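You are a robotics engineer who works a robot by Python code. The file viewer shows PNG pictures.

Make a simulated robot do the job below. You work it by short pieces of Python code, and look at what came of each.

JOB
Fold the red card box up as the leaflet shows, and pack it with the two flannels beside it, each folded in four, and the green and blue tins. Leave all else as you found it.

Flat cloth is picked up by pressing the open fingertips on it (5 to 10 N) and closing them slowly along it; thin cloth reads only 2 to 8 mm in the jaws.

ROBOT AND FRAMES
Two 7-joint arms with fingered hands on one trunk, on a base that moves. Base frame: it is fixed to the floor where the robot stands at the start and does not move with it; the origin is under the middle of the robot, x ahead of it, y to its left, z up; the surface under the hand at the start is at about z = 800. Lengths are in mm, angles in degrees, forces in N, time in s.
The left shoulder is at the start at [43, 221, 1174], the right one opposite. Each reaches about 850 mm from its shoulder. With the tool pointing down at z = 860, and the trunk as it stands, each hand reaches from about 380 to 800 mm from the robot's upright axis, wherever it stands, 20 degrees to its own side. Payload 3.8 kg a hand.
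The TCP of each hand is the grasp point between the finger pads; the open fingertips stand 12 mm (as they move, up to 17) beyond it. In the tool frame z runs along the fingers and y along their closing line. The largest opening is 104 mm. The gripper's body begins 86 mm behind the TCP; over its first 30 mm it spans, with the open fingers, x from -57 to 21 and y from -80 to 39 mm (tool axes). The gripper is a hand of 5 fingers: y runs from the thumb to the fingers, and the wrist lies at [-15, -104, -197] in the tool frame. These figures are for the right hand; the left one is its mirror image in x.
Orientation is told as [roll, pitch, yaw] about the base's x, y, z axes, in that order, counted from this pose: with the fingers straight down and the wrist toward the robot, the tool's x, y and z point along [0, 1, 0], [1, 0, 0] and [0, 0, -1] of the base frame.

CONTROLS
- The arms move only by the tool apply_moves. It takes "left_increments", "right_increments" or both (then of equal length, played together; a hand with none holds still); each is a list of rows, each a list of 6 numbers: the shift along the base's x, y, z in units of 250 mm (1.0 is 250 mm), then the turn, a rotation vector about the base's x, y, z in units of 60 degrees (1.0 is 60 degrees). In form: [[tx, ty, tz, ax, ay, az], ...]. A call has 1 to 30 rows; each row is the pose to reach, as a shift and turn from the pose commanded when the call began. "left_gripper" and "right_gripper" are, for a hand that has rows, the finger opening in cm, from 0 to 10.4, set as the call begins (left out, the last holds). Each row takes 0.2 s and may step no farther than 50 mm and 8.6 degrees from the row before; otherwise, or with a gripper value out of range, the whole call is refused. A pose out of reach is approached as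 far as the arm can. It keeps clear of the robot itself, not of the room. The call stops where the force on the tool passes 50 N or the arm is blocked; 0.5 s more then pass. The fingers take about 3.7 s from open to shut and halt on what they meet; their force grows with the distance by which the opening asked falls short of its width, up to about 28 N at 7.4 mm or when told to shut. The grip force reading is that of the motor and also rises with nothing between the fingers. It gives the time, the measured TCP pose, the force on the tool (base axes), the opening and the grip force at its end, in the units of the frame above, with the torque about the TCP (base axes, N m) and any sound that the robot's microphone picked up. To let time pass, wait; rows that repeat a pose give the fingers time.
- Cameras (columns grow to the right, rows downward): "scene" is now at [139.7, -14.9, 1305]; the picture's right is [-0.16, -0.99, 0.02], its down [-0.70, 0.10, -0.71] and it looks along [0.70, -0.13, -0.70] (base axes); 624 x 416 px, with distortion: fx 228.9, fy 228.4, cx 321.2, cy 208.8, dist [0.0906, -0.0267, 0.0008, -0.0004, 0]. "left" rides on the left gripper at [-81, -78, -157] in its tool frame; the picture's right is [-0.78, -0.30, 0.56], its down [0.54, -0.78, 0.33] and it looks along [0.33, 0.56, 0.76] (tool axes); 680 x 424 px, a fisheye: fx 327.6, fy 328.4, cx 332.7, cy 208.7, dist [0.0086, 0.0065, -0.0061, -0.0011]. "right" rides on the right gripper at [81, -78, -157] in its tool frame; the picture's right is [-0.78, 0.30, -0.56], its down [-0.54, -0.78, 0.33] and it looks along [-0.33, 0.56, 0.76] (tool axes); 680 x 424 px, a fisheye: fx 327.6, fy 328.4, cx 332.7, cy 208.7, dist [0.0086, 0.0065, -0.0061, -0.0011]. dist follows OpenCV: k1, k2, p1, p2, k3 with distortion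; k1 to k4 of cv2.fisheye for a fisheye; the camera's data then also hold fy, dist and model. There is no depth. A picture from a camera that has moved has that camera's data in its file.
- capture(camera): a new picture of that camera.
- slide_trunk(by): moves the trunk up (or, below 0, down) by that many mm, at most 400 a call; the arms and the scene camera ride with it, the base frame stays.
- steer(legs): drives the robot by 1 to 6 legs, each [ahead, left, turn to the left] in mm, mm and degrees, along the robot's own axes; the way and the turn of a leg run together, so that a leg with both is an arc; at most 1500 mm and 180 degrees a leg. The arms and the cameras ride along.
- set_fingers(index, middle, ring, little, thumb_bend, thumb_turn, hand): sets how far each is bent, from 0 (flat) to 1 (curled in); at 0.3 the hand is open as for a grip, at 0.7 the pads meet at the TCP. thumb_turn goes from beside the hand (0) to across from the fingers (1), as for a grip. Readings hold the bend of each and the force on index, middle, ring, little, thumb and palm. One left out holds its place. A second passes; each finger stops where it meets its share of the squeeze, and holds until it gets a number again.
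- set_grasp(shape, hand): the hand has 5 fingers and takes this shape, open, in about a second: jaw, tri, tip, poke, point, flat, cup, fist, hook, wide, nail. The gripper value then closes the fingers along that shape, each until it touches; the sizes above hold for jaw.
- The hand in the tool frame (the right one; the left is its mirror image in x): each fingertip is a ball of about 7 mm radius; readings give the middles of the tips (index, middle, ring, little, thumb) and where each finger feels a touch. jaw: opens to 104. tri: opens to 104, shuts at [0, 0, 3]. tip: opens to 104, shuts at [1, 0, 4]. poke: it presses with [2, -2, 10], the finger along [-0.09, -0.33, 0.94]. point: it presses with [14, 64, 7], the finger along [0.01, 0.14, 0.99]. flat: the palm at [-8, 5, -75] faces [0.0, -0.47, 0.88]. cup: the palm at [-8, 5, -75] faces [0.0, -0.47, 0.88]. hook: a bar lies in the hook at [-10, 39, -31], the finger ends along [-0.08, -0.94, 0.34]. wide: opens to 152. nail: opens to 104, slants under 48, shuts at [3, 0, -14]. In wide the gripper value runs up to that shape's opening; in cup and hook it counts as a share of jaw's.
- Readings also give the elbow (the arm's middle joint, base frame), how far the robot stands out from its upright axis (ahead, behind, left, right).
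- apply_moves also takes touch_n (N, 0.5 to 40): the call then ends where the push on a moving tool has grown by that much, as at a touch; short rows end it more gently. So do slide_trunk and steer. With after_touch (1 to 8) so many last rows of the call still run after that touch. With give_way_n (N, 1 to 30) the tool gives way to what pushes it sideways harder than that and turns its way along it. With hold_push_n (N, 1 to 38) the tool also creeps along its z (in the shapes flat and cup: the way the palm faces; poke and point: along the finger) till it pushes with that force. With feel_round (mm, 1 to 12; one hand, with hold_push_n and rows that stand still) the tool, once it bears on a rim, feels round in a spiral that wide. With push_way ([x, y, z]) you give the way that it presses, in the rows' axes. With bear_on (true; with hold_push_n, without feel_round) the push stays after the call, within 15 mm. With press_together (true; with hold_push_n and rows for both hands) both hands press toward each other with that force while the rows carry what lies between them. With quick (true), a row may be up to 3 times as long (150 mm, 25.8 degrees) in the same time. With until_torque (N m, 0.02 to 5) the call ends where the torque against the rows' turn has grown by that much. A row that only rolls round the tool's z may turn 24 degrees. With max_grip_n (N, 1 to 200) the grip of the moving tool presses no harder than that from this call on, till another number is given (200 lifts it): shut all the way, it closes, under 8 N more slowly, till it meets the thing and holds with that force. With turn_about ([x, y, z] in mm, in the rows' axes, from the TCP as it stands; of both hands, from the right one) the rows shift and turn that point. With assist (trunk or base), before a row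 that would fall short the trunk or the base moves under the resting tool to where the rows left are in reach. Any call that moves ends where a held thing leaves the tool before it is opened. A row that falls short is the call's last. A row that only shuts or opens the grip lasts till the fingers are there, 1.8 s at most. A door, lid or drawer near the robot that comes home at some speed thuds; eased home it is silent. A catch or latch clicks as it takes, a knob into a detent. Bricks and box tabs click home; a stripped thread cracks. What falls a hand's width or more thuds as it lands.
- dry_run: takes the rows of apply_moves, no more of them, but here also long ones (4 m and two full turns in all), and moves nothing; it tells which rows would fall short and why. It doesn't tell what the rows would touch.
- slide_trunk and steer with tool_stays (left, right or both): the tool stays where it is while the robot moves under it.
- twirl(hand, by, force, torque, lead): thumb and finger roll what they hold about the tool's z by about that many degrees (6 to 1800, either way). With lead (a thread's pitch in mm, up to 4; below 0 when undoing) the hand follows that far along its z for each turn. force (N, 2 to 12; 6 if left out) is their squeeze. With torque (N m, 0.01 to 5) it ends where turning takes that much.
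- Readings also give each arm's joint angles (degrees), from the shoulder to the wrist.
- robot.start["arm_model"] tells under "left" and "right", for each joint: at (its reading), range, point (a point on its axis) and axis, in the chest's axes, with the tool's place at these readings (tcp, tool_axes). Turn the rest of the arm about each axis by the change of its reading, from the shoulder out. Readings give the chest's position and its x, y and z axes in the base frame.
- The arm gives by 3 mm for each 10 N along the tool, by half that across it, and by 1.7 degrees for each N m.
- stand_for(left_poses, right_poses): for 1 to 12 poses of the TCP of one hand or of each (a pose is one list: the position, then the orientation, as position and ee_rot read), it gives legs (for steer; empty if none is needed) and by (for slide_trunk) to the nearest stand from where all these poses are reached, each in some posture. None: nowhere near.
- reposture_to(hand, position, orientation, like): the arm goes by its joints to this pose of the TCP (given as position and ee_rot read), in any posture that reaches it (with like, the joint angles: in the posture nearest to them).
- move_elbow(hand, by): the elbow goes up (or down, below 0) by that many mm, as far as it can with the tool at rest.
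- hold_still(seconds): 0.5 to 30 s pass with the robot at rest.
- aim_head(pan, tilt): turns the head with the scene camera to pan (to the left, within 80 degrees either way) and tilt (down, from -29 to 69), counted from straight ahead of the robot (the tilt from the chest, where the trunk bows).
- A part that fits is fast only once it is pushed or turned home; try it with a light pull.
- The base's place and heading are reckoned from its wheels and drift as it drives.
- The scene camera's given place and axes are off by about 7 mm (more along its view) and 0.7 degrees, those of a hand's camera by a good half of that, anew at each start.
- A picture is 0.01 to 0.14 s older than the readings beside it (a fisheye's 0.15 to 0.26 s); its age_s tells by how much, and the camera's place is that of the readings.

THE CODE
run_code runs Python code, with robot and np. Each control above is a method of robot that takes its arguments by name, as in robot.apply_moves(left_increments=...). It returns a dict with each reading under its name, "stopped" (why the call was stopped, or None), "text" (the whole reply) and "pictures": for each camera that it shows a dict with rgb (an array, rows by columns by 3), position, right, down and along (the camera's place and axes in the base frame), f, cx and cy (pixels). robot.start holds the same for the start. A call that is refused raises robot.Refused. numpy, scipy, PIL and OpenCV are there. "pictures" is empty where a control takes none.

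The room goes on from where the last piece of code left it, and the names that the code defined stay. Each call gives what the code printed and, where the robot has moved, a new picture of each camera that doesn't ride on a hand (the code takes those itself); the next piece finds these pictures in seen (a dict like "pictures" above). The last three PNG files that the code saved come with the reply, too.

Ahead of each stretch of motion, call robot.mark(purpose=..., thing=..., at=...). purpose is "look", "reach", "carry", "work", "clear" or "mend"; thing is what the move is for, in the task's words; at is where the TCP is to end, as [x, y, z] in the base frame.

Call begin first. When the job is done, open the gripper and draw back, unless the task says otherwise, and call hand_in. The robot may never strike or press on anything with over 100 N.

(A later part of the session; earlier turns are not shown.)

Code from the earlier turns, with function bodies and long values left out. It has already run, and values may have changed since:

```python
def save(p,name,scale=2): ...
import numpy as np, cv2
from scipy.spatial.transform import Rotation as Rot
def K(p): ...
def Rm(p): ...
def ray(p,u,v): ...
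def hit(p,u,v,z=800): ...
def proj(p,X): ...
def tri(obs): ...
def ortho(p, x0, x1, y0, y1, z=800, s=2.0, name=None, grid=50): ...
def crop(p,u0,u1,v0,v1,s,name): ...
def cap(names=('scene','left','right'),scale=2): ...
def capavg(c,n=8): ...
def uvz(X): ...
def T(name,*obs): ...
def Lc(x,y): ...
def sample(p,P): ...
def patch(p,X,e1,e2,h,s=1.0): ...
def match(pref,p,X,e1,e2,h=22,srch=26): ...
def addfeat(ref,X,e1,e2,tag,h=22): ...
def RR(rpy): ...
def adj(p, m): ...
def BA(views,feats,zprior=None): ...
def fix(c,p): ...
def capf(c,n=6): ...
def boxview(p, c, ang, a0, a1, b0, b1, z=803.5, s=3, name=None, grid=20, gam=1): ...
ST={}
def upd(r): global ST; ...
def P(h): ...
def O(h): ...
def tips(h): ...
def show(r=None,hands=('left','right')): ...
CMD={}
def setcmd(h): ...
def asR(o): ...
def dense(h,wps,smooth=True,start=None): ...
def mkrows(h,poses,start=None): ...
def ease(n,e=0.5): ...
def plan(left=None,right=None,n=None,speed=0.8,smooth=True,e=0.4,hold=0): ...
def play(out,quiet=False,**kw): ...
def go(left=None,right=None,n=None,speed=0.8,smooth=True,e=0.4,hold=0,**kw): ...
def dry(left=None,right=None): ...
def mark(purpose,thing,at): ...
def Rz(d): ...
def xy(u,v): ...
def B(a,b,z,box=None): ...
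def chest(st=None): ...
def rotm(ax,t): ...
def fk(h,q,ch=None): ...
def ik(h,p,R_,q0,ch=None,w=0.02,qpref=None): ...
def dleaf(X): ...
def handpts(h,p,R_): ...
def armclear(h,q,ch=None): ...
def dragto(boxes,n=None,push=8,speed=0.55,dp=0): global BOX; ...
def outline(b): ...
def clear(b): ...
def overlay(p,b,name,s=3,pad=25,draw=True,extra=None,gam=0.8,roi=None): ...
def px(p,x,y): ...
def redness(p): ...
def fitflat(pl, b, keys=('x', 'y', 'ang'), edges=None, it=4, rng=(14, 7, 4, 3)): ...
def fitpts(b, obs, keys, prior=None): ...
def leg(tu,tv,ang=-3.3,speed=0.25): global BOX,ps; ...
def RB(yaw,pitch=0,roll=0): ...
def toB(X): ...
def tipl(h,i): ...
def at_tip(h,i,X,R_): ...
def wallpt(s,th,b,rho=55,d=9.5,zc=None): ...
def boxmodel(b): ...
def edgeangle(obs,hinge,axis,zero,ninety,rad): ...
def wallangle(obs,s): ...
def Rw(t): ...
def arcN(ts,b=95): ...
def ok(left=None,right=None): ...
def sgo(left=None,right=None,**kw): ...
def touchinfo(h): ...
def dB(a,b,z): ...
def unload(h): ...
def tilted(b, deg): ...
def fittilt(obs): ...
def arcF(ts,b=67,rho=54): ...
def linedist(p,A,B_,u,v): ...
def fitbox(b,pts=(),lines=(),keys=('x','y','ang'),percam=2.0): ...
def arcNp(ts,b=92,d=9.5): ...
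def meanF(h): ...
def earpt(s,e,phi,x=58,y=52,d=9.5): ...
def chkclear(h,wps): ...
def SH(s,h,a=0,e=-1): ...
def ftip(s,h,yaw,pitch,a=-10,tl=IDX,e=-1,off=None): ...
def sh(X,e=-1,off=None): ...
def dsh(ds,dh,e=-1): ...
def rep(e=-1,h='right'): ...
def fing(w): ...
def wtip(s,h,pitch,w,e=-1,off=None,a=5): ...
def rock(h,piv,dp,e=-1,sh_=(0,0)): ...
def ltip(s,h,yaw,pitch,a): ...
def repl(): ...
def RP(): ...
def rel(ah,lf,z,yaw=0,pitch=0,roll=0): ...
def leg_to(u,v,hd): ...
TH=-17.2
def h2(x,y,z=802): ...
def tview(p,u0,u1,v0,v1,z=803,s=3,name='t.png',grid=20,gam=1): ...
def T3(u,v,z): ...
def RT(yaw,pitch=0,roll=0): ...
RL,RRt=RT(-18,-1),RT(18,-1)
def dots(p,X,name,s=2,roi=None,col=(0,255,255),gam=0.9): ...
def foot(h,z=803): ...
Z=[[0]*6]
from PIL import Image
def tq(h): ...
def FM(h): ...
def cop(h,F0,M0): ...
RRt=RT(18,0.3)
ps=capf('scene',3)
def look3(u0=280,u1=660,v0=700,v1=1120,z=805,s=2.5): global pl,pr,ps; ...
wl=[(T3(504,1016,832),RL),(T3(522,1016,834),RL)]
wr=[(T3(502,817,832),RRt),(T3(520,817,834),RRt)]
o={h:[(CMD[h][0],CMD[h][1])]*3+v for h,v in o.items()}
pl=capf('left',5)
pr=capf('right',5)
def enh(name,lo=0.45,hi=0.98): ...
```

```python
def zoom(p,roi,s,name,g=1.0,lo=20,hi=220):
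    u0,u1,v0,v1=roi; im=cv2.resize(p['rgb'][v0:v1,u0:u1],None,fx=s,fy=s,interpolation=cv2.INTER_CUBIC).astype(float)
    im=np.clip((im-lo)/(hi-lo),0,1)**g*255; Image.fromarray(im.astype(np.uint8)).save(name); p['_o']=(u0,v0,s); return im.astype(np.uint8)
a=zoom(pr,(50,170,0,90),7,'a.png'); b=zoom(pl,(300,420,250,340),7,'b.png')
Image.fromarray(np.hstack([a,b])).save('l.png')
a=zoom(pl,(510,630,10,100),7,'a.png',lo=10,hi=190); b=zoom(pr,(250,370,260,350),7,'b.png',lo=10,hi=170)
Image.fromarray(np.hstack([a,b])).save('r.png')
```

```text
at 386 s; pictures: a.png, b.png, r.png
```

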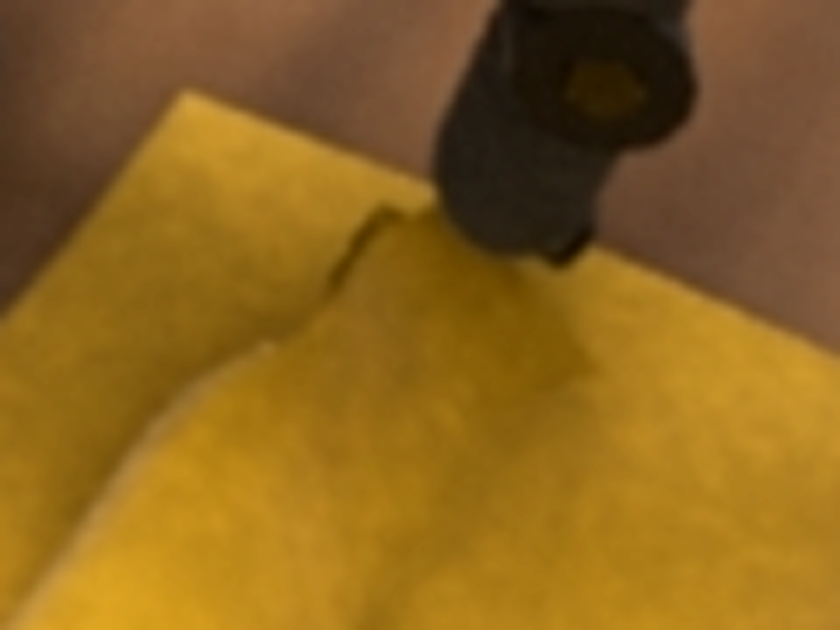

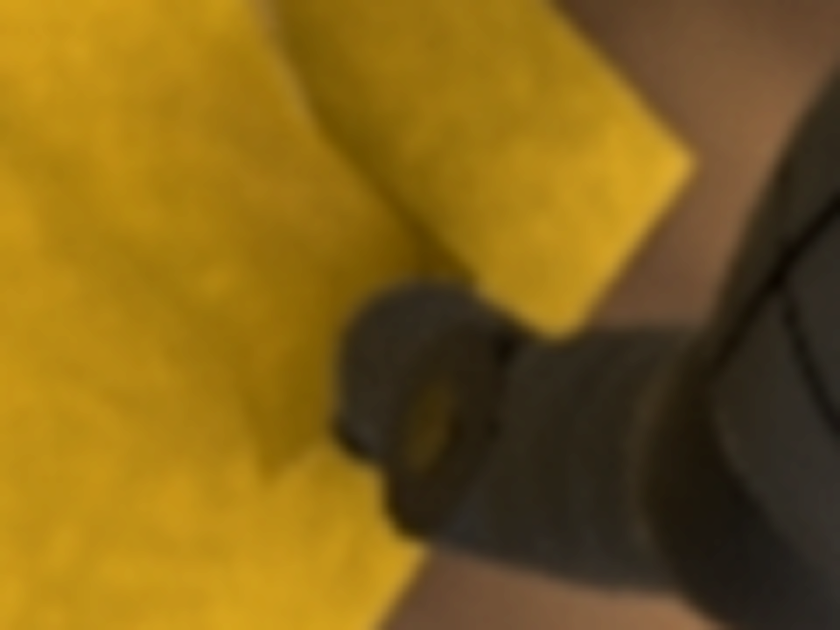

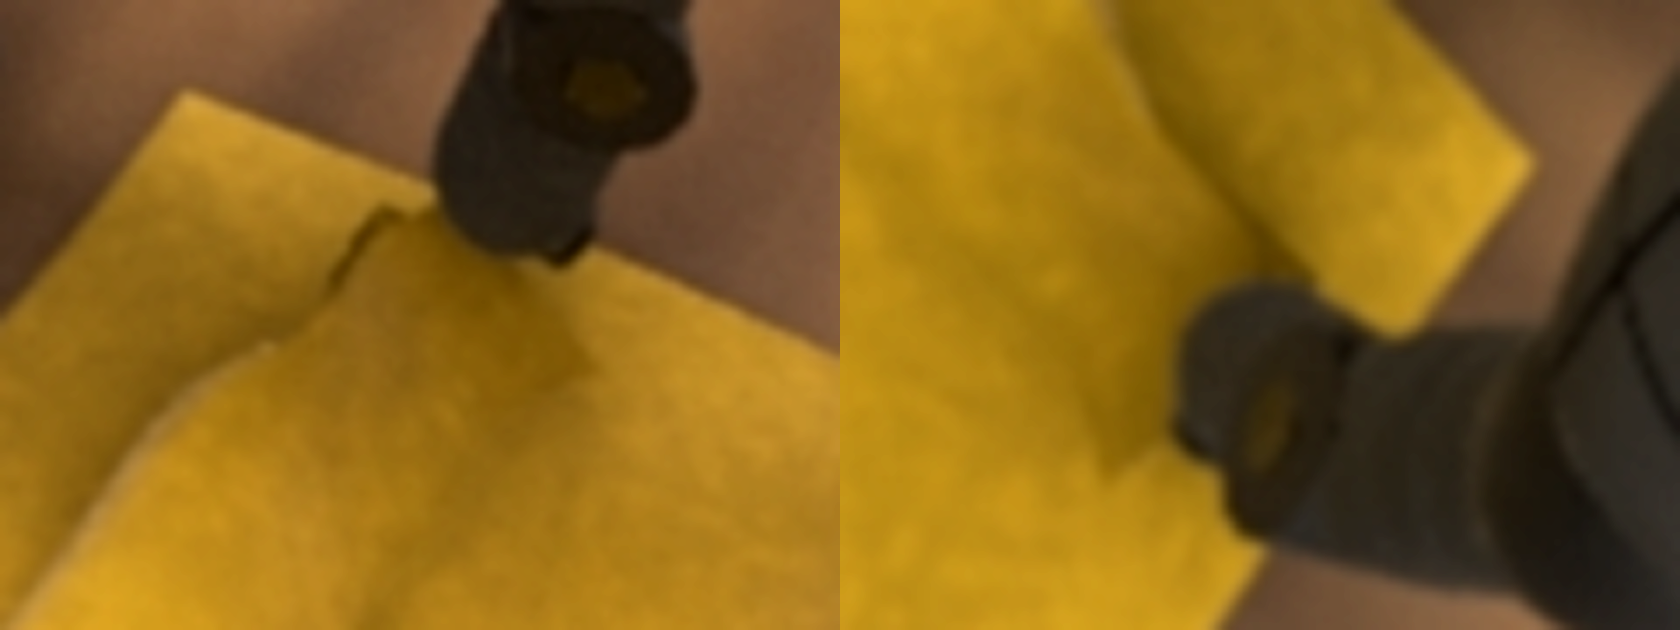

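View l.png

```text
The path l.png is not an absolute path, it should start with `/`. Maybe you meant /l.png?
```

```python
import os
print(os.getcwd())
def zoom(p,roi,s,name=None,g=1.0,lo=20,hi=220):
    u0,u1,v0,v1=roi; im=cv2.resize(p['rgb'][v0:v1,u0:u1],None,fx=s,fy=s,interpolation=cv2.INTER_CUBIC).astype(float)
    im=(np.clip((im-lo)/(hi-lo),0,1)**g*255).astype(np.uint8)
    if name: Image.fromarray(im).save(name)
    return im
def zz(p,x,y,roi,s): return (p,roi[0]+(x+.5)/s-.5,roi[2]+(y+.5)/s-.5)
ra=(50,170,0,90); rb=(300,420,250,340)
Image.fromarray(np.hstack([zoom(pr,ra,7),zoom(pl,rb,7)])).save('l.png')
for nm,a_,b_ in (('FR corner',(185,92),(693,160)),('top right corner',(597,368),(270,482))):
    X,e=tri([zz(pl,*a_,(510,630,10,100),7),zz(pr,*b_,(250,370,260,350),7)]); print(nm,uvz(X),e)
```

```text
/workdir/runs/start0
FR corner [543.4 786.5 800.6] [array([0.6, 0.5]), array([ 0.6, -0.5])]
top right corner [486.  801.4 801.2] [array([0.2, 0.1]), array([ 0.2, -0.2])]
at 386 s; pictures: l.png
```

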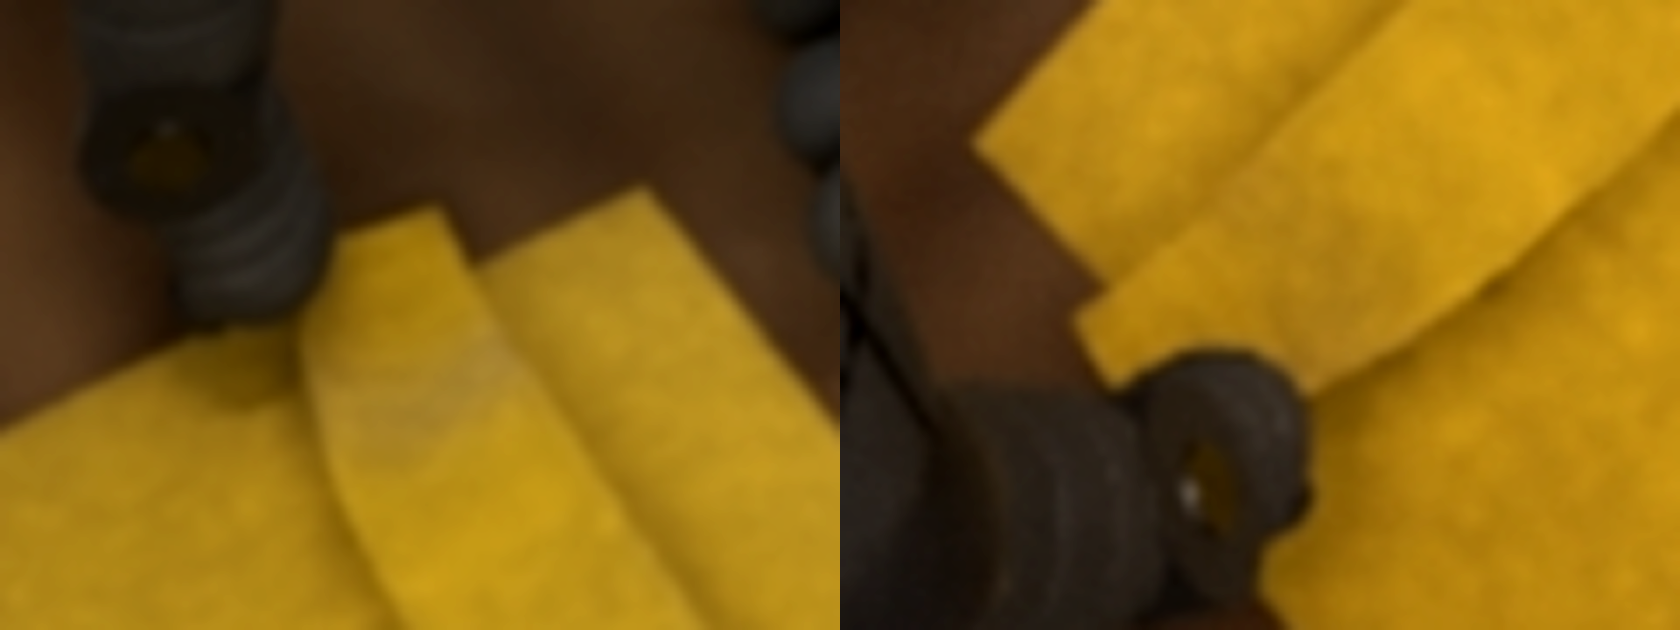

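```python
for nm,a_,b_ in (('FL corner',(645,187),(133,147)),('apex end',(440,207),(235,320))):
    X,e=tri([zz(pr,*a_,ra,7),zz(pl,*b_,rb,7)]); print(nm,uvz(X),e)
# hem line heights: compare where the two cameras put the hem on different planes
for z in (802,806,810,814,818):
    L=np.array([uvz(hit(*zz(pl,x-840,y,rb,7),z)) for x,y in ((1310,395),(1420,335),(1520,262),(1675,110))])
    R_=np.array([uvz(hit(*zz(pr,x,y,ra,7),z)) for x,y in ((300,325),(315,420),(345,520),(400,620))])
    print(z,'L',L[:,:2].round(0).tolist(),'R',R_[:,:2].round(0).tolist())
print(uvz(pl['position']),uvz(pr['position']))
print(ST['left_fingertips'])
```

```text
FL corner [ 548.7 1040.7  799.9] [array([-0.1,  0.1]), array([-0.1, -0.1])]
apex end [ 519.6 1038.   811.3] [array([-0.3,  0.2]), array([-0.3, -0.3])]
802 L [[501.0, 1028.0], [498.0, 1016.0], [496.0, 1005.0], [495.0, 986.0]] R [[504.0, 1038.0], [499.0, 1025.0], [496.0, 1011.0], [495.0, 997.0]]
806 L [[500.0, 1026.0], [496.0, 1015.0], [494.0, 1004.0], [494.0, 986.0]] R [[502.0, 1035.0], [498.0, 1022.0], [495.0, 1008.0], [494.0, 994.0]]
810 L [[498.0, 1025.0], [494.0, 1014.0], [493.0, 1003.0], [492.0, 985.0]] R [[500.0, 1031.0], [496.0, 1018.0], [493.0, 1005.0], [492.0, 992.0]]
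814 L [[496.0, 1024.0], [493.0, 1013.0], [491.0, 1002.0], [490.0, 985.0]] R [[498.0, 1027.0], [494.0, 1015.0], [491.0, 1002.0], [490.0, 989.0]]
818 L [[494.0, 1022.0], [491.0, 1012.0], [489.0, 1002.0], [489.0, 984.0]] R [[497.0, 1024.0], [493.0, 1012.0], [490.0, 999.0], [489.0, 986.0]]
[421.2 965.8 986.6] [421.2 868.1 989. ]
[[-6.6, 30.6, 4.0], [10.2, 29.6, 4.5], [27.0, 29.5, 0.4], [43.0, 31.6, -12.1], [-0.1, -31.4, 3.4]]
at 386 s; pictures: none, as the robot has not moved
```

```python
RL=RT(-15,-0.7); RRt=RT(15,0.0)
mark('work','yellow flannel: smooth the hem out',T3(481,1010,817))
wl=[(T3(505,1014,846),RL),(T3(483,1010,840),RL),(T3(481,1010,823),RL)]
wr=[(T3(503,819,846),RRt),(T3(481,822,840),RRt),(T3(479,822,823),RRt)]
r=sgo(left=wl,right=wr,n=8,left_gripper=1.3,right_gripper=1.3,quiet=True)
F0l,M0l=FM('left'); F0r,M0r=FM('right')
r=upd(robot.apply_moves(left_increments=Z*2,right_increments=Z*2,hold_push_n=4)); setcmd('left'); setcmd('right'); show()
print(cop('left',F0l,M0l),cop('right',F0r,M0r)); print(uvz(P('left')),uvz(P('right')))
look3()
```

```text
t 388.8 stopped: None | base [177.0, 893.6, -16.7] chest [179.4, 894.6, 1178.1]
  left [758.2, 823.1, 818.6] [0.1, -0.6, -32.1] F [0.3, 0.0, 0.0] w 12.4 jaw ff [0.0, 0.1, 0.0, 0.0, 0.0, 0.1] elb [482.0, 1153.8, 967.9] q [42.4, 26.9, -43.5, 92.7, 26.9, -68.0, 26.5]
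  right [700.0, 643.4, 818.7] [0.0, 0.4, -2.1] F [0.2, -0.5, 0.2] w 12.1 jaw ff [0.1, 0.0, 0.0, 0.1, 0.0, 0.0] elb [287.0, 545.2, 944.9] q [37.2, 19.8, -34.9, 92.8, 20.8, -72.7, 20.9]
   > left_mean force: [0.53, 0.07, 0.08]
   > right_mean force: [0.24, -0.48, 0.19]
   > left joints allow a turn about the tool's z of: [100.0, -120.0]
   > right joints allow a turn about the tool's z of: [120.0, -100.0]
(array([-0.4, -0.2,  0.1]), np.float64(-408.3), np.float64(-408.3)) (array([ 0.1, -0.1,  0. ]), np.float64(14774.6), np.float64(-15899.7))
[ 480.9 1010.5  818.6] [478.4 821.6 818.7]
at 389 s; pictures: scene, t.png, l.png, r.png
```

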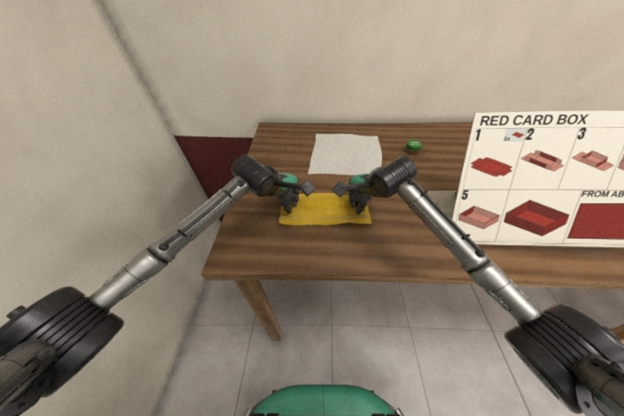

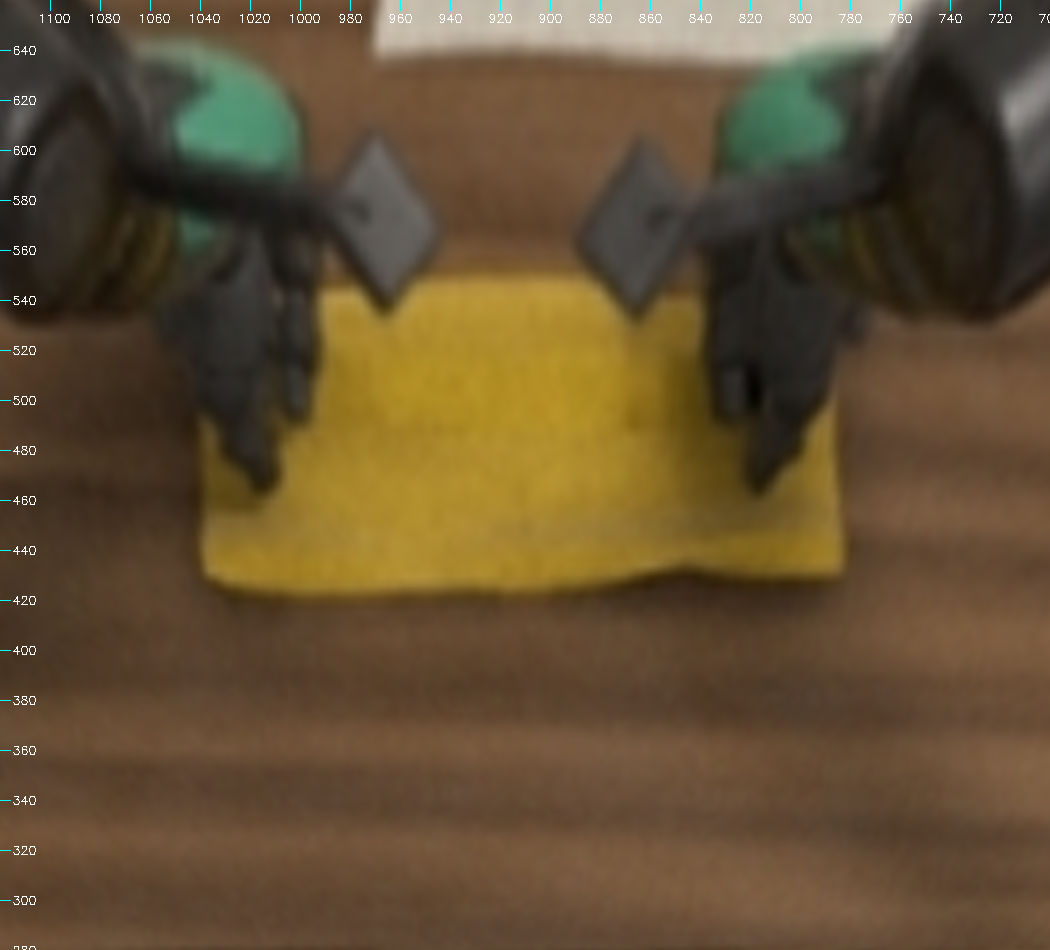

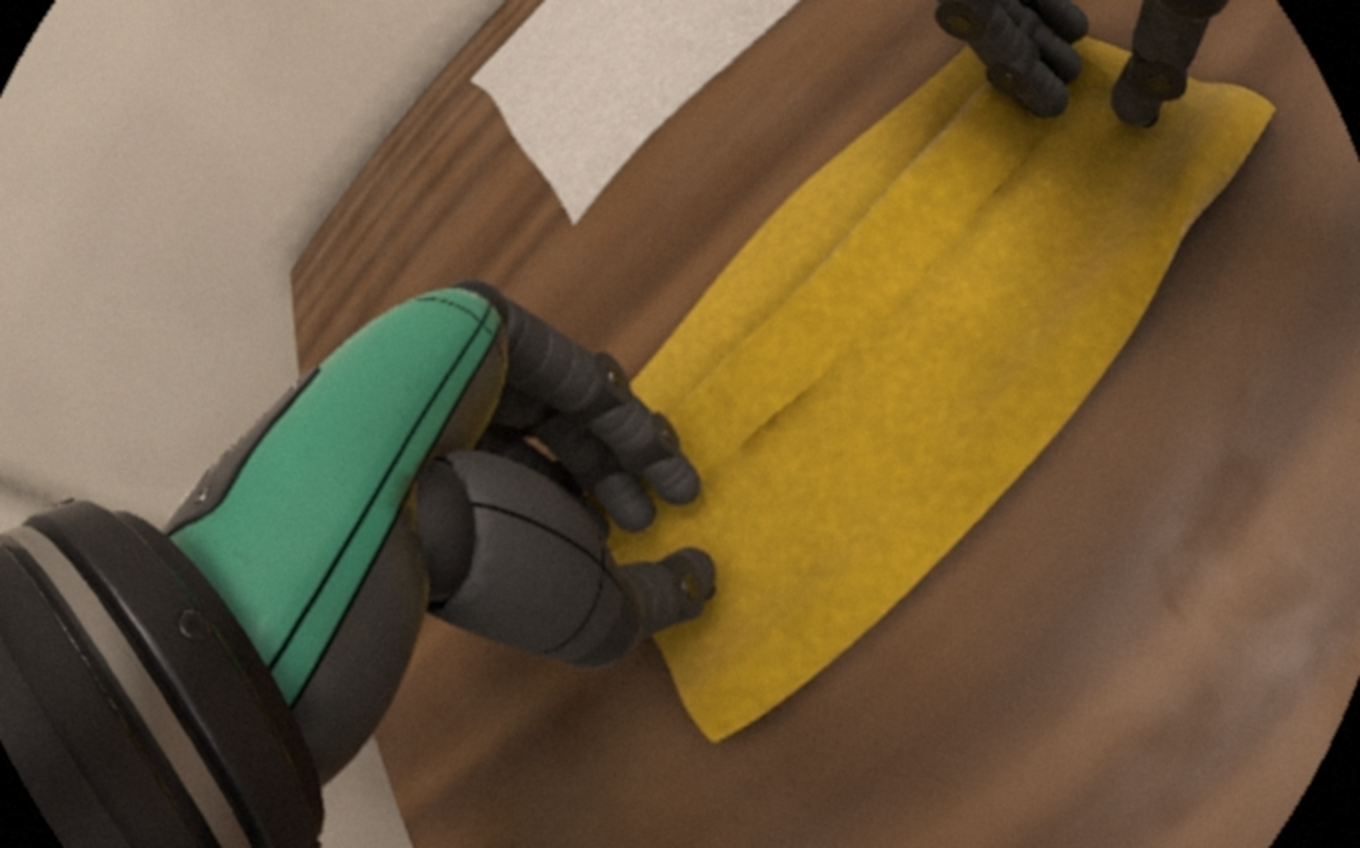

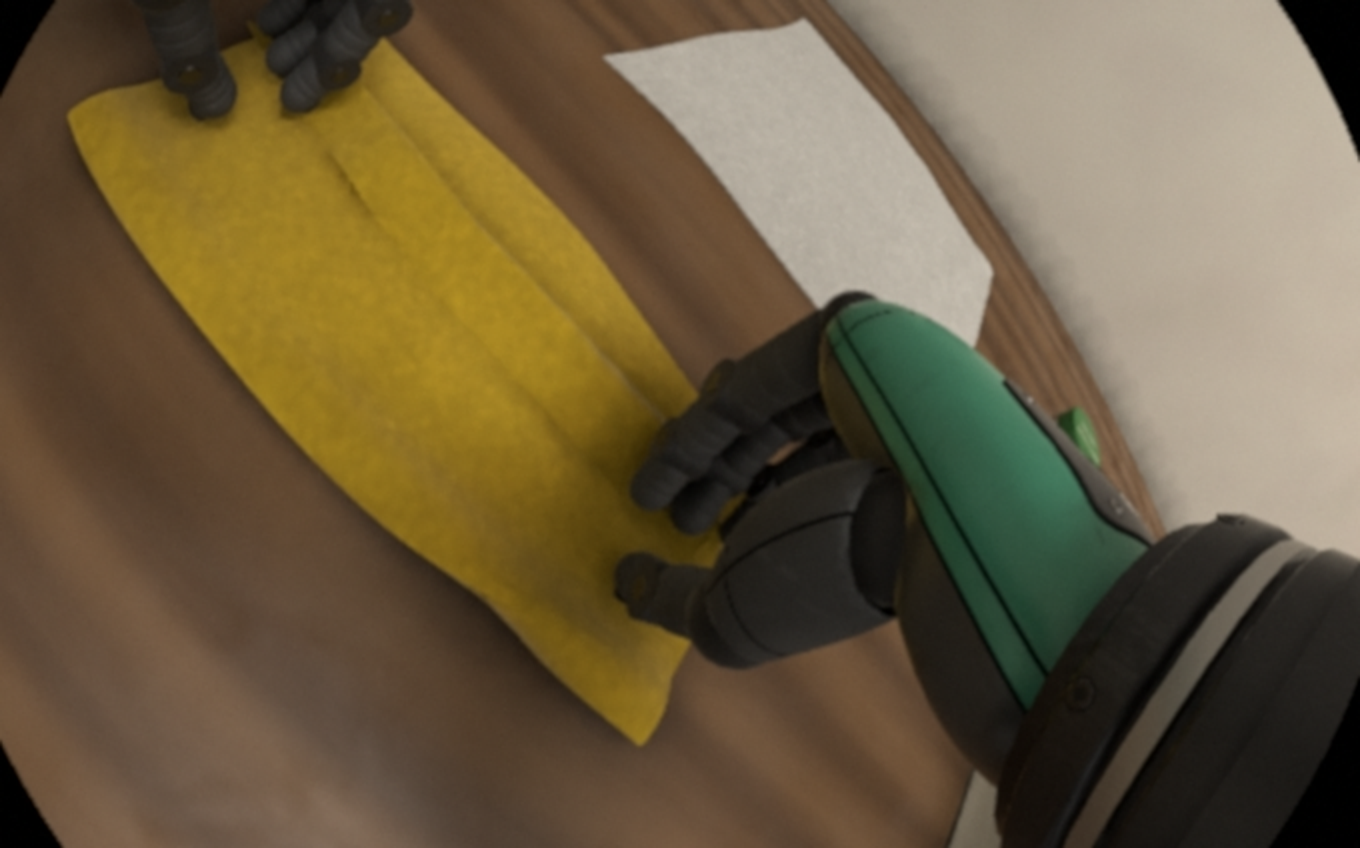

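```python
r=upd(robot.apply_moves(left_increments=Z*4,right_increments=Z*4,hold_push_n=3)); setcmd('left'); setcmd('right')
print(cop('left',F0l,M0l),cop('right',F0r,M0r)); print(uvz(P('left')),uvz(P('right')),ST['left_finger forces'],ST['right_finger forces'],ST['clock'])
```

```text
(array([ 0.1, -0.5, -3. ]), np.float64(2.8), np.float64(19.5)) (array([ 0. ,  0.1, -2.3]), np.float64(-3.6), np.float64(21.5))
[ 481.9 1010.4  816.4] [478.3 821.9 816.7] [0.0, 0.1, 0.0, 0.0, 0.0, 0.0] [0.1, 0.0, 0.1, 0.0, 0.0, 0.0] 390.1
at 390 s; pictures: scene
```

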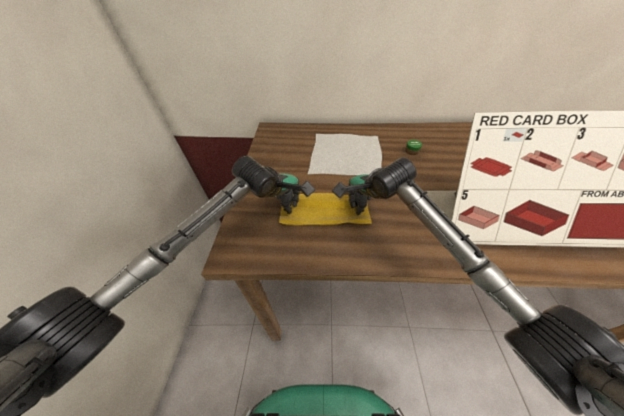

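```python
def tiltrow(h,deg,shift=(0,0,0)):
    ax=O(h)[:,0]*deg/60
    return [*(np.array(shift)/250),*ax]
r=upd(robot.apply_moves(left_increments=[tiltrow('left',-1.5)]+[tiltrow('left',-3)]*3,right_increments=[tiltrow('right',-1.5)]+[tiltrow('right',-3)]*3,hold_push_n=4)); setcmd('left'); setcmd('right')
print(cop('left',F0l,M0l),cop('right',F0r,M0r)); print(uvz(P('left')),uvz(P('right')),ST['left_ee_rot'],ST['right_ee_rot'],ST['left_finger forces'],ST['right_finger forces'],ST['clock'])
for h in('left','right'): print(np.array([uvz(t) for t in tips(h)]))
```

```text
(array([ 0.2, -0.6, -4.5]), np.float64(3.6), np.float64(-16.8)) (array([-0.5, -0.7, -3.7]), np.float64(-6.9), np.float64(-8.3))
[ 480.5 1009.8  816.5] [477.8 821.7 816.7] [0.0, -3.3, -32.1] [0.2, -2.9, -2.3] [0.0, 0.1, 0.1, 0.1, 0.0, 0.1] [0.1, 0.1, 0.0, 0.0, 0.1, 0.0] 391.4
[[ 491.4 1000.4  812.7]
 [ 497.3 1016.9  813.1]
 [ 501.4 1031.5  816.7]
 [ 505.9 1046.8  830. ]
 [ 465.9 1013.6  813.3]]
[[490.  831.5 813.3]
 [494.6 814.6 813.5]
 [498.6 798.8 817.3]
 [504.2 784.1 829.5]
 [463.5 818.2 812.8]]
at 391 s; pictures: scene
```

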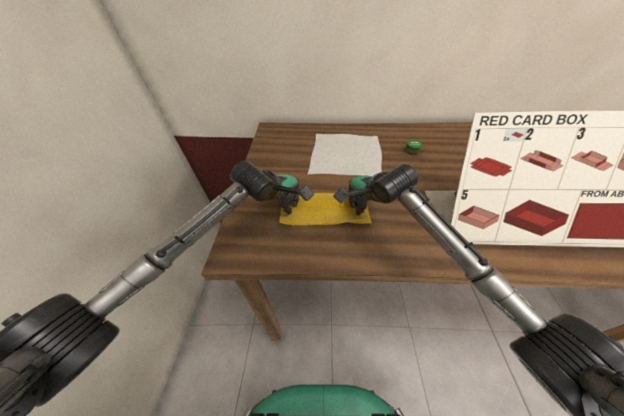

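```python
def spreadrows(h,n,total,tilts):
    y=O(h)[:,1].copy(); y[2]=0; y/=np.linalg.norm(y)
    return [tiltrow(h,np.interp((i+1)/n,np.linspace(0,1,len(tilts)),tilts),y*total*(i+1)/n) for i in range(n)]
tl=[1.0,1.8,2.2,2.4]
r=upd(robot.apply_moves(left_increments=spreadrows('left',11,30,tl),right_increments=spreadrows('right',11,30,tl),left_gripper=7.2,right_gripper=7.2,hold_push_n=4)); setcmd('left'); setcmd('right'); show()
print(cop('left',F0l,M0l),cop('right',F0r,M0r))
for h in('left','right'): print(np.array([uvz(t) for t in tips(h)]))
look3()
```

```text
t 394.1 stopped: None | base [177.0, 893.6, -16.7] chest [178.4, 895.1, 1178.0]
  left [783.2, 806.9, 815.4] [0.0, -0.8, -32.0] F [-0.2, 0.7, 3.9] w 70.0 jaw ff [0.1, 0.2, 0.1, 0.0, 0.0, 0.0] elb [492.9, 1129.0, 974.1] q [46.2, 22.6, -43.9, 84.0, 27.2, -65.4, 23.9]
  right [729.3, 643.0, 815.6] [0.1, -0.2, -2.2] F [-1.0, -0.1, 4.2] w 59.9 jaw ff [0.1, 0.1, 0.0, 0.0, 0.1, 0.1] elb [309.0, 556.0, 952.9] q [41.2, 16.4, -35.3, 84.5, 20.7, -69.4, 19.1]
   > left joints allow a turn about the tool's z of: [80.0, -100.0]
   > right joints allow a turn about the tool's z of: [100.0, -80.0]
(array([-0.1, -1. , -3.8]), np.float64(7.7), np.float64(-29.7)) (array([ 0.5, -1.3, -4. ]), np.float64(-7.8), np.float64(-36.1))
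[[ 550.2  985.4  812.1]
 [ 553.2 1002.9  811.7]
 [ 559.9 1017.5  815.1]
 [ 564.1 1032.   829.2]
 [ 469.1 1012.9  811.9]]
[[538.7 845.6 811.6]
 [544.3 829.3 812.3]
 [543.6 812.1 814.7]
 [548.9 798.  828. ]
 [468.4 819.5 812.9]]
at 394 s; pictures: scene, t.png, l.png, r.png
```

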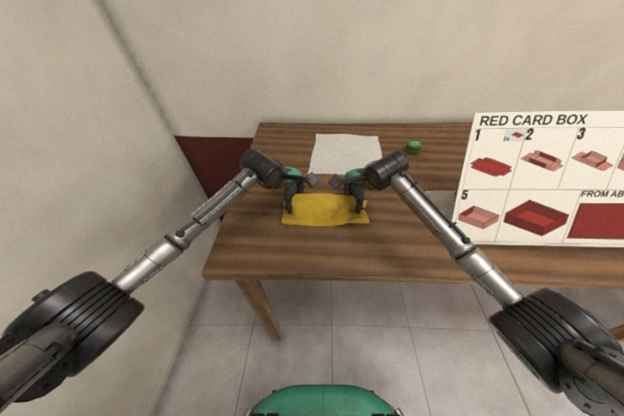

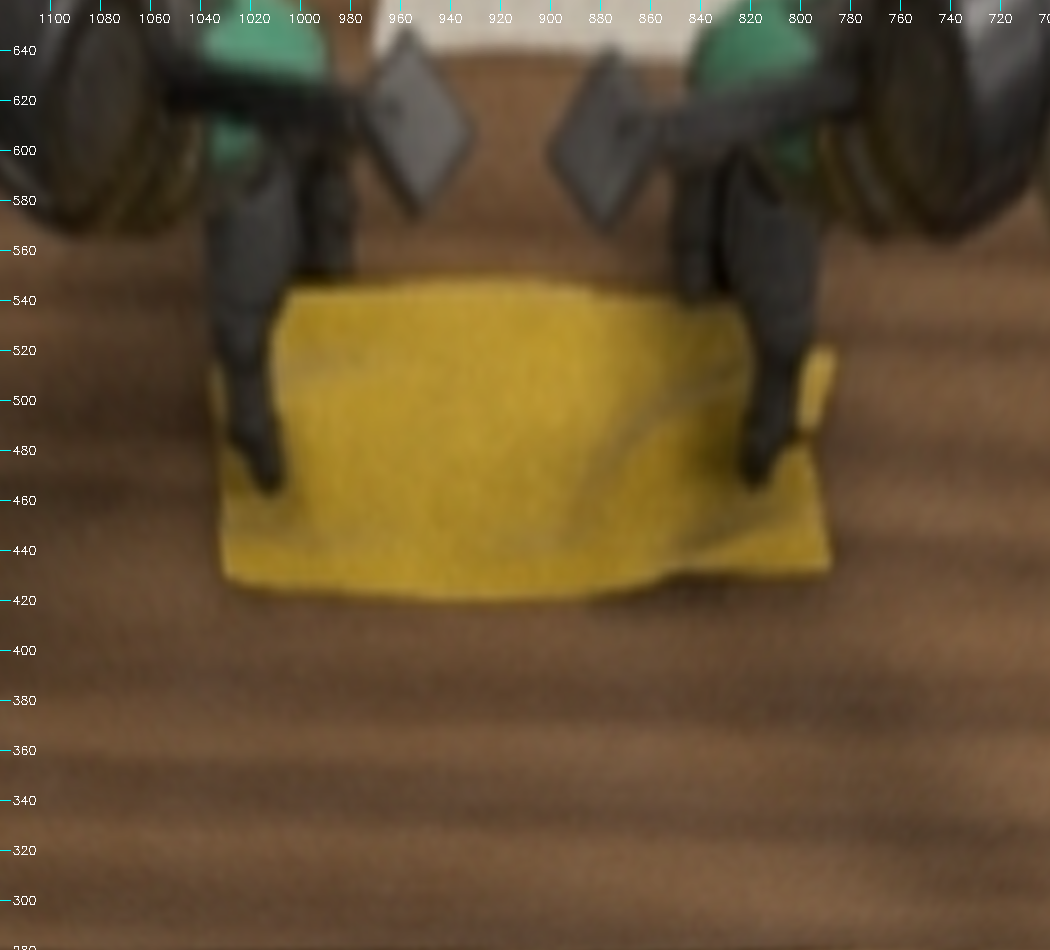

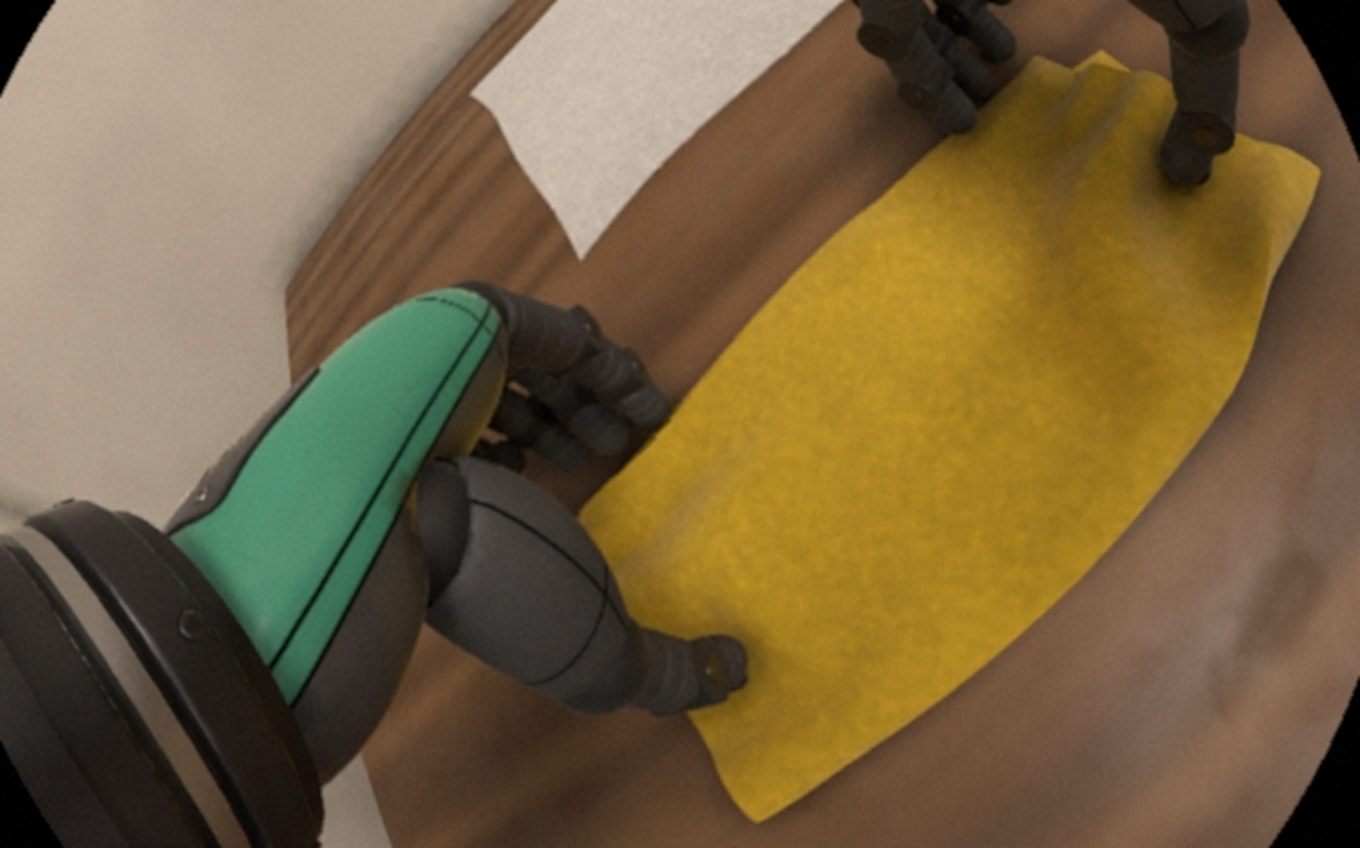

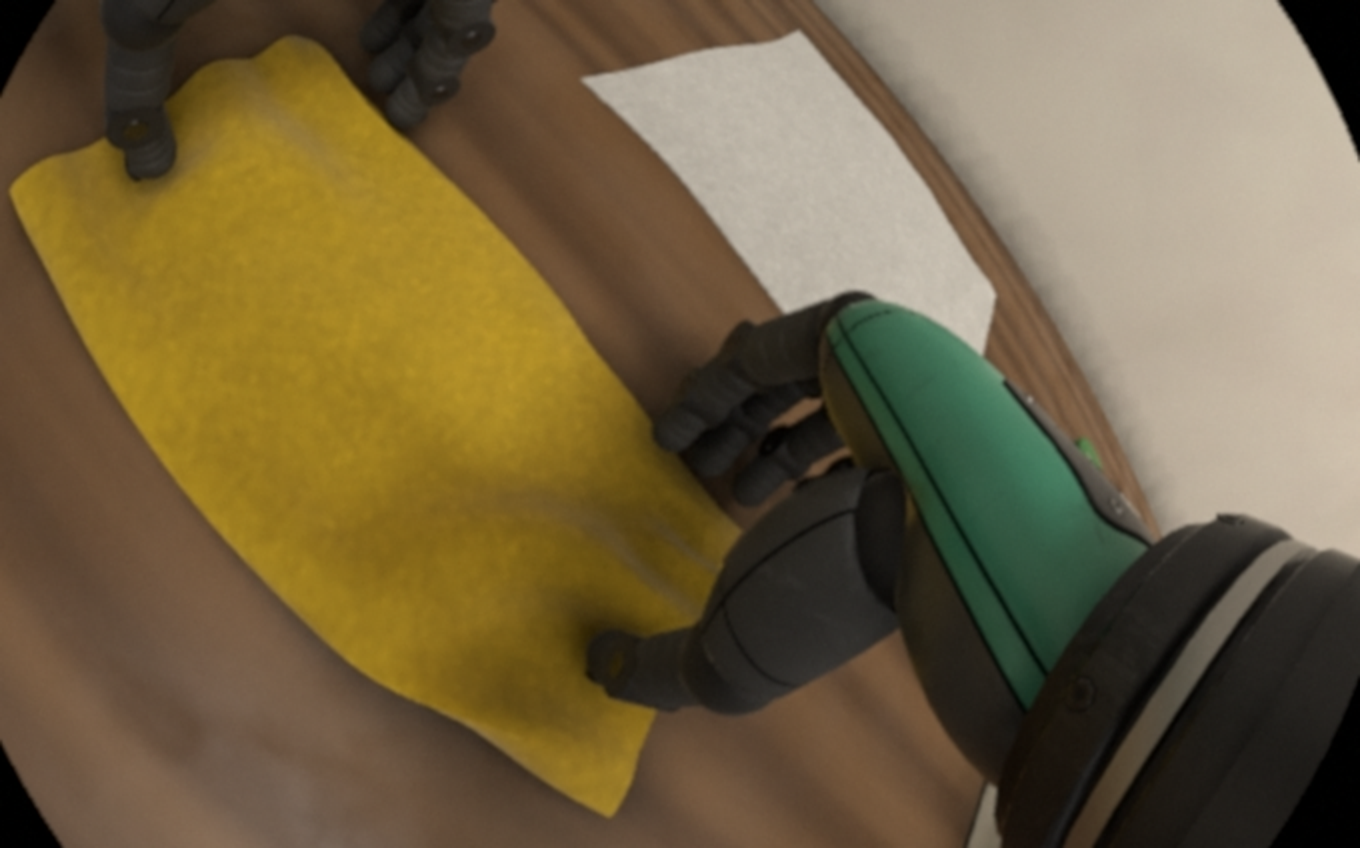

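```python
def Rside(h,roll=0,tilt=0,hd=None,yaw=90):
    # closing line across the robot; roll>0 leans the hand's top toward the robot; tilt>0 puts the fingers lower
    hd=TH if hd is None else hd
    s=-1 if h=='left' else 1
    R_=Rz(hd+s*yaw)@RR([0,tilt,0])
    ax=Rz(hd)@np.array([0,-1.,0])
    return Rot.from_rotvec(ax*np.radians(roll)).as_matrix()@R_
print(Rz(-TH)@Rside('right',12)); print(Rz(-TH)@Rside('left',0))
unload('left');unload('right')
for near,far in (('right','left'),('left','right')):
    w={near:[(T3(444,912,816),Rside(near,12)),(T3(444,912,960),Rside(near,12)),(T3(320,912,1030),Rside(near,12))],far:[(T3(524,912,816),Rside(far,0)),(T3(524,912,960),Rside(far,0)),(T3(400,912,1030),Rside(far,0))]}
    for h in w: print(near,h); dry(**{h:w[h]})
```

```text
[[-0.98 -0.    0.21]
 [ 0.    1.   -0.  ]
 [-0.21 -0.   -0.98]]
[[ 1.  0.  0.]
 [ 0. -1.  0.]
 [ 0.  0. -1.]]
right right
dry: every row is in reach
right fingertips at the last pose, as now bent (base frame): [[582.0, 811.0, 1025.0], [598.0, 807.0, 1028.0], [611.0, 798.0, 1034.0], [623.0, 796.0, 1050.0], [565.0, 738.0, 1027.0]]
right left
dry: every row is in reach
left fingertips at the last pose, as now bent (base frame): [[634.0, 714.0, 1026.0], [650.0, 709.0, 1026.0], [665.0, 703.0, 1030.0], [680.0, 697.0, 1043.0], [665.0, 793.0, 1027.0]]
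left left
dry: every row is in reach
left fingertips at the last pose, as now bent (base frame): [[558.0, 737.0, 1025.0], [574.0, 732.0, 1029.0], [588.0, 727.0, 1036.0], [600.0, 722.0, 1052.0], [589.0, 817.0, 1027.0]]
left right
dry: every row is in reach
right fingertips at the last pose, as now bent (base frame): [[657.0, 788.0, 1026.0], [674.0, 784.0, 1026.0], [687.0, 774.0, 1029.0], [702.0, 772.0, 1042.0], [641.0, 714.0, 1026.0]]
at 394 s; pictures: scene
```

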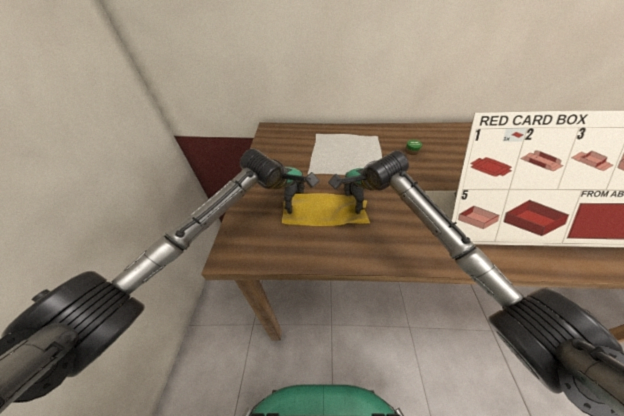

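```python
pL,pR=uvz(P('left')),uvz(P('right'))
wl=[(T3(pL[0]+4,pL[1],835),O('left')),(T3(520,1010,865),RT(-35)),(T3(524,985,875),Rside('left',0,yaw=75))]
wr=[(T3(pR[0]+4,pR[1],835),O('right')),(T3(490,822,865),RT(35)),(T3(446,840,875),Rside('right',8,yaw=75))]
chkclear('right',wr+[(T3(444,912,816),Rside('right',12))])
mark('reach','yellow flannel: middle line for the second fold',T3(444,912,817))
assert ok(wl,wr)
o=plan(wl,wr,speed=0.9)
first={h:v[:3] for h,v in o.items()}; rest={h:v[3:] for h,v in o.items()}
print(len(o['left']),[uvz(p) for p,_ in first['left']])
r=play(o,left_gripper=7.2,right_gripper=7.2)
look3(360,620,740,1100,z=805,s=3)
```

```text
leaflet clearance [(143, 158), (117, 139), (111, 133), (157, 163)]
10 [array([ 514.1, 1002.6,  837. ]), array([ 517. , 1004.8,  849.6]), array([ 519.2, 1008.1,  859.5])]
t 396.6 stopped: None | base [177.0, 893.6, -16.7] chest [179.2, 894.6, 1178.2]
  left [792.4, 785.6, 874.4] [0.0, -0.4, -92.7] F [0.4, 0.3, 0.0] w 71.6 jaw ff [0.0, 0.1, 0.0, 0.0, 0.0, 0.0] elb [542.9, 1077.9, 1042.0] q [64.9, 15.4, -41.3, 54.6, 72.9, -76.8, -55.6]
  right [675.0, 669.8, 874.6] [-7.9, -2.4, 58.1] F [0.1, -0.3, -0.2] w 72.2 jaw ff [0.0, 0.0, 0.0, 0.1, 0.1, 0.1] elb [296.9, 505.9, 978.1] q [44.7, 27.0, -34.8, 92.4, 63.4, -74.7, -42.6]
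   > left joints allow a turn about the tool's z of: [20.0, -160.0]
   > right joints allow a turn about the tool's z of: [150.0, -140.0]
at 397 s; pictures: scene, t.png, l.png, r.png
```

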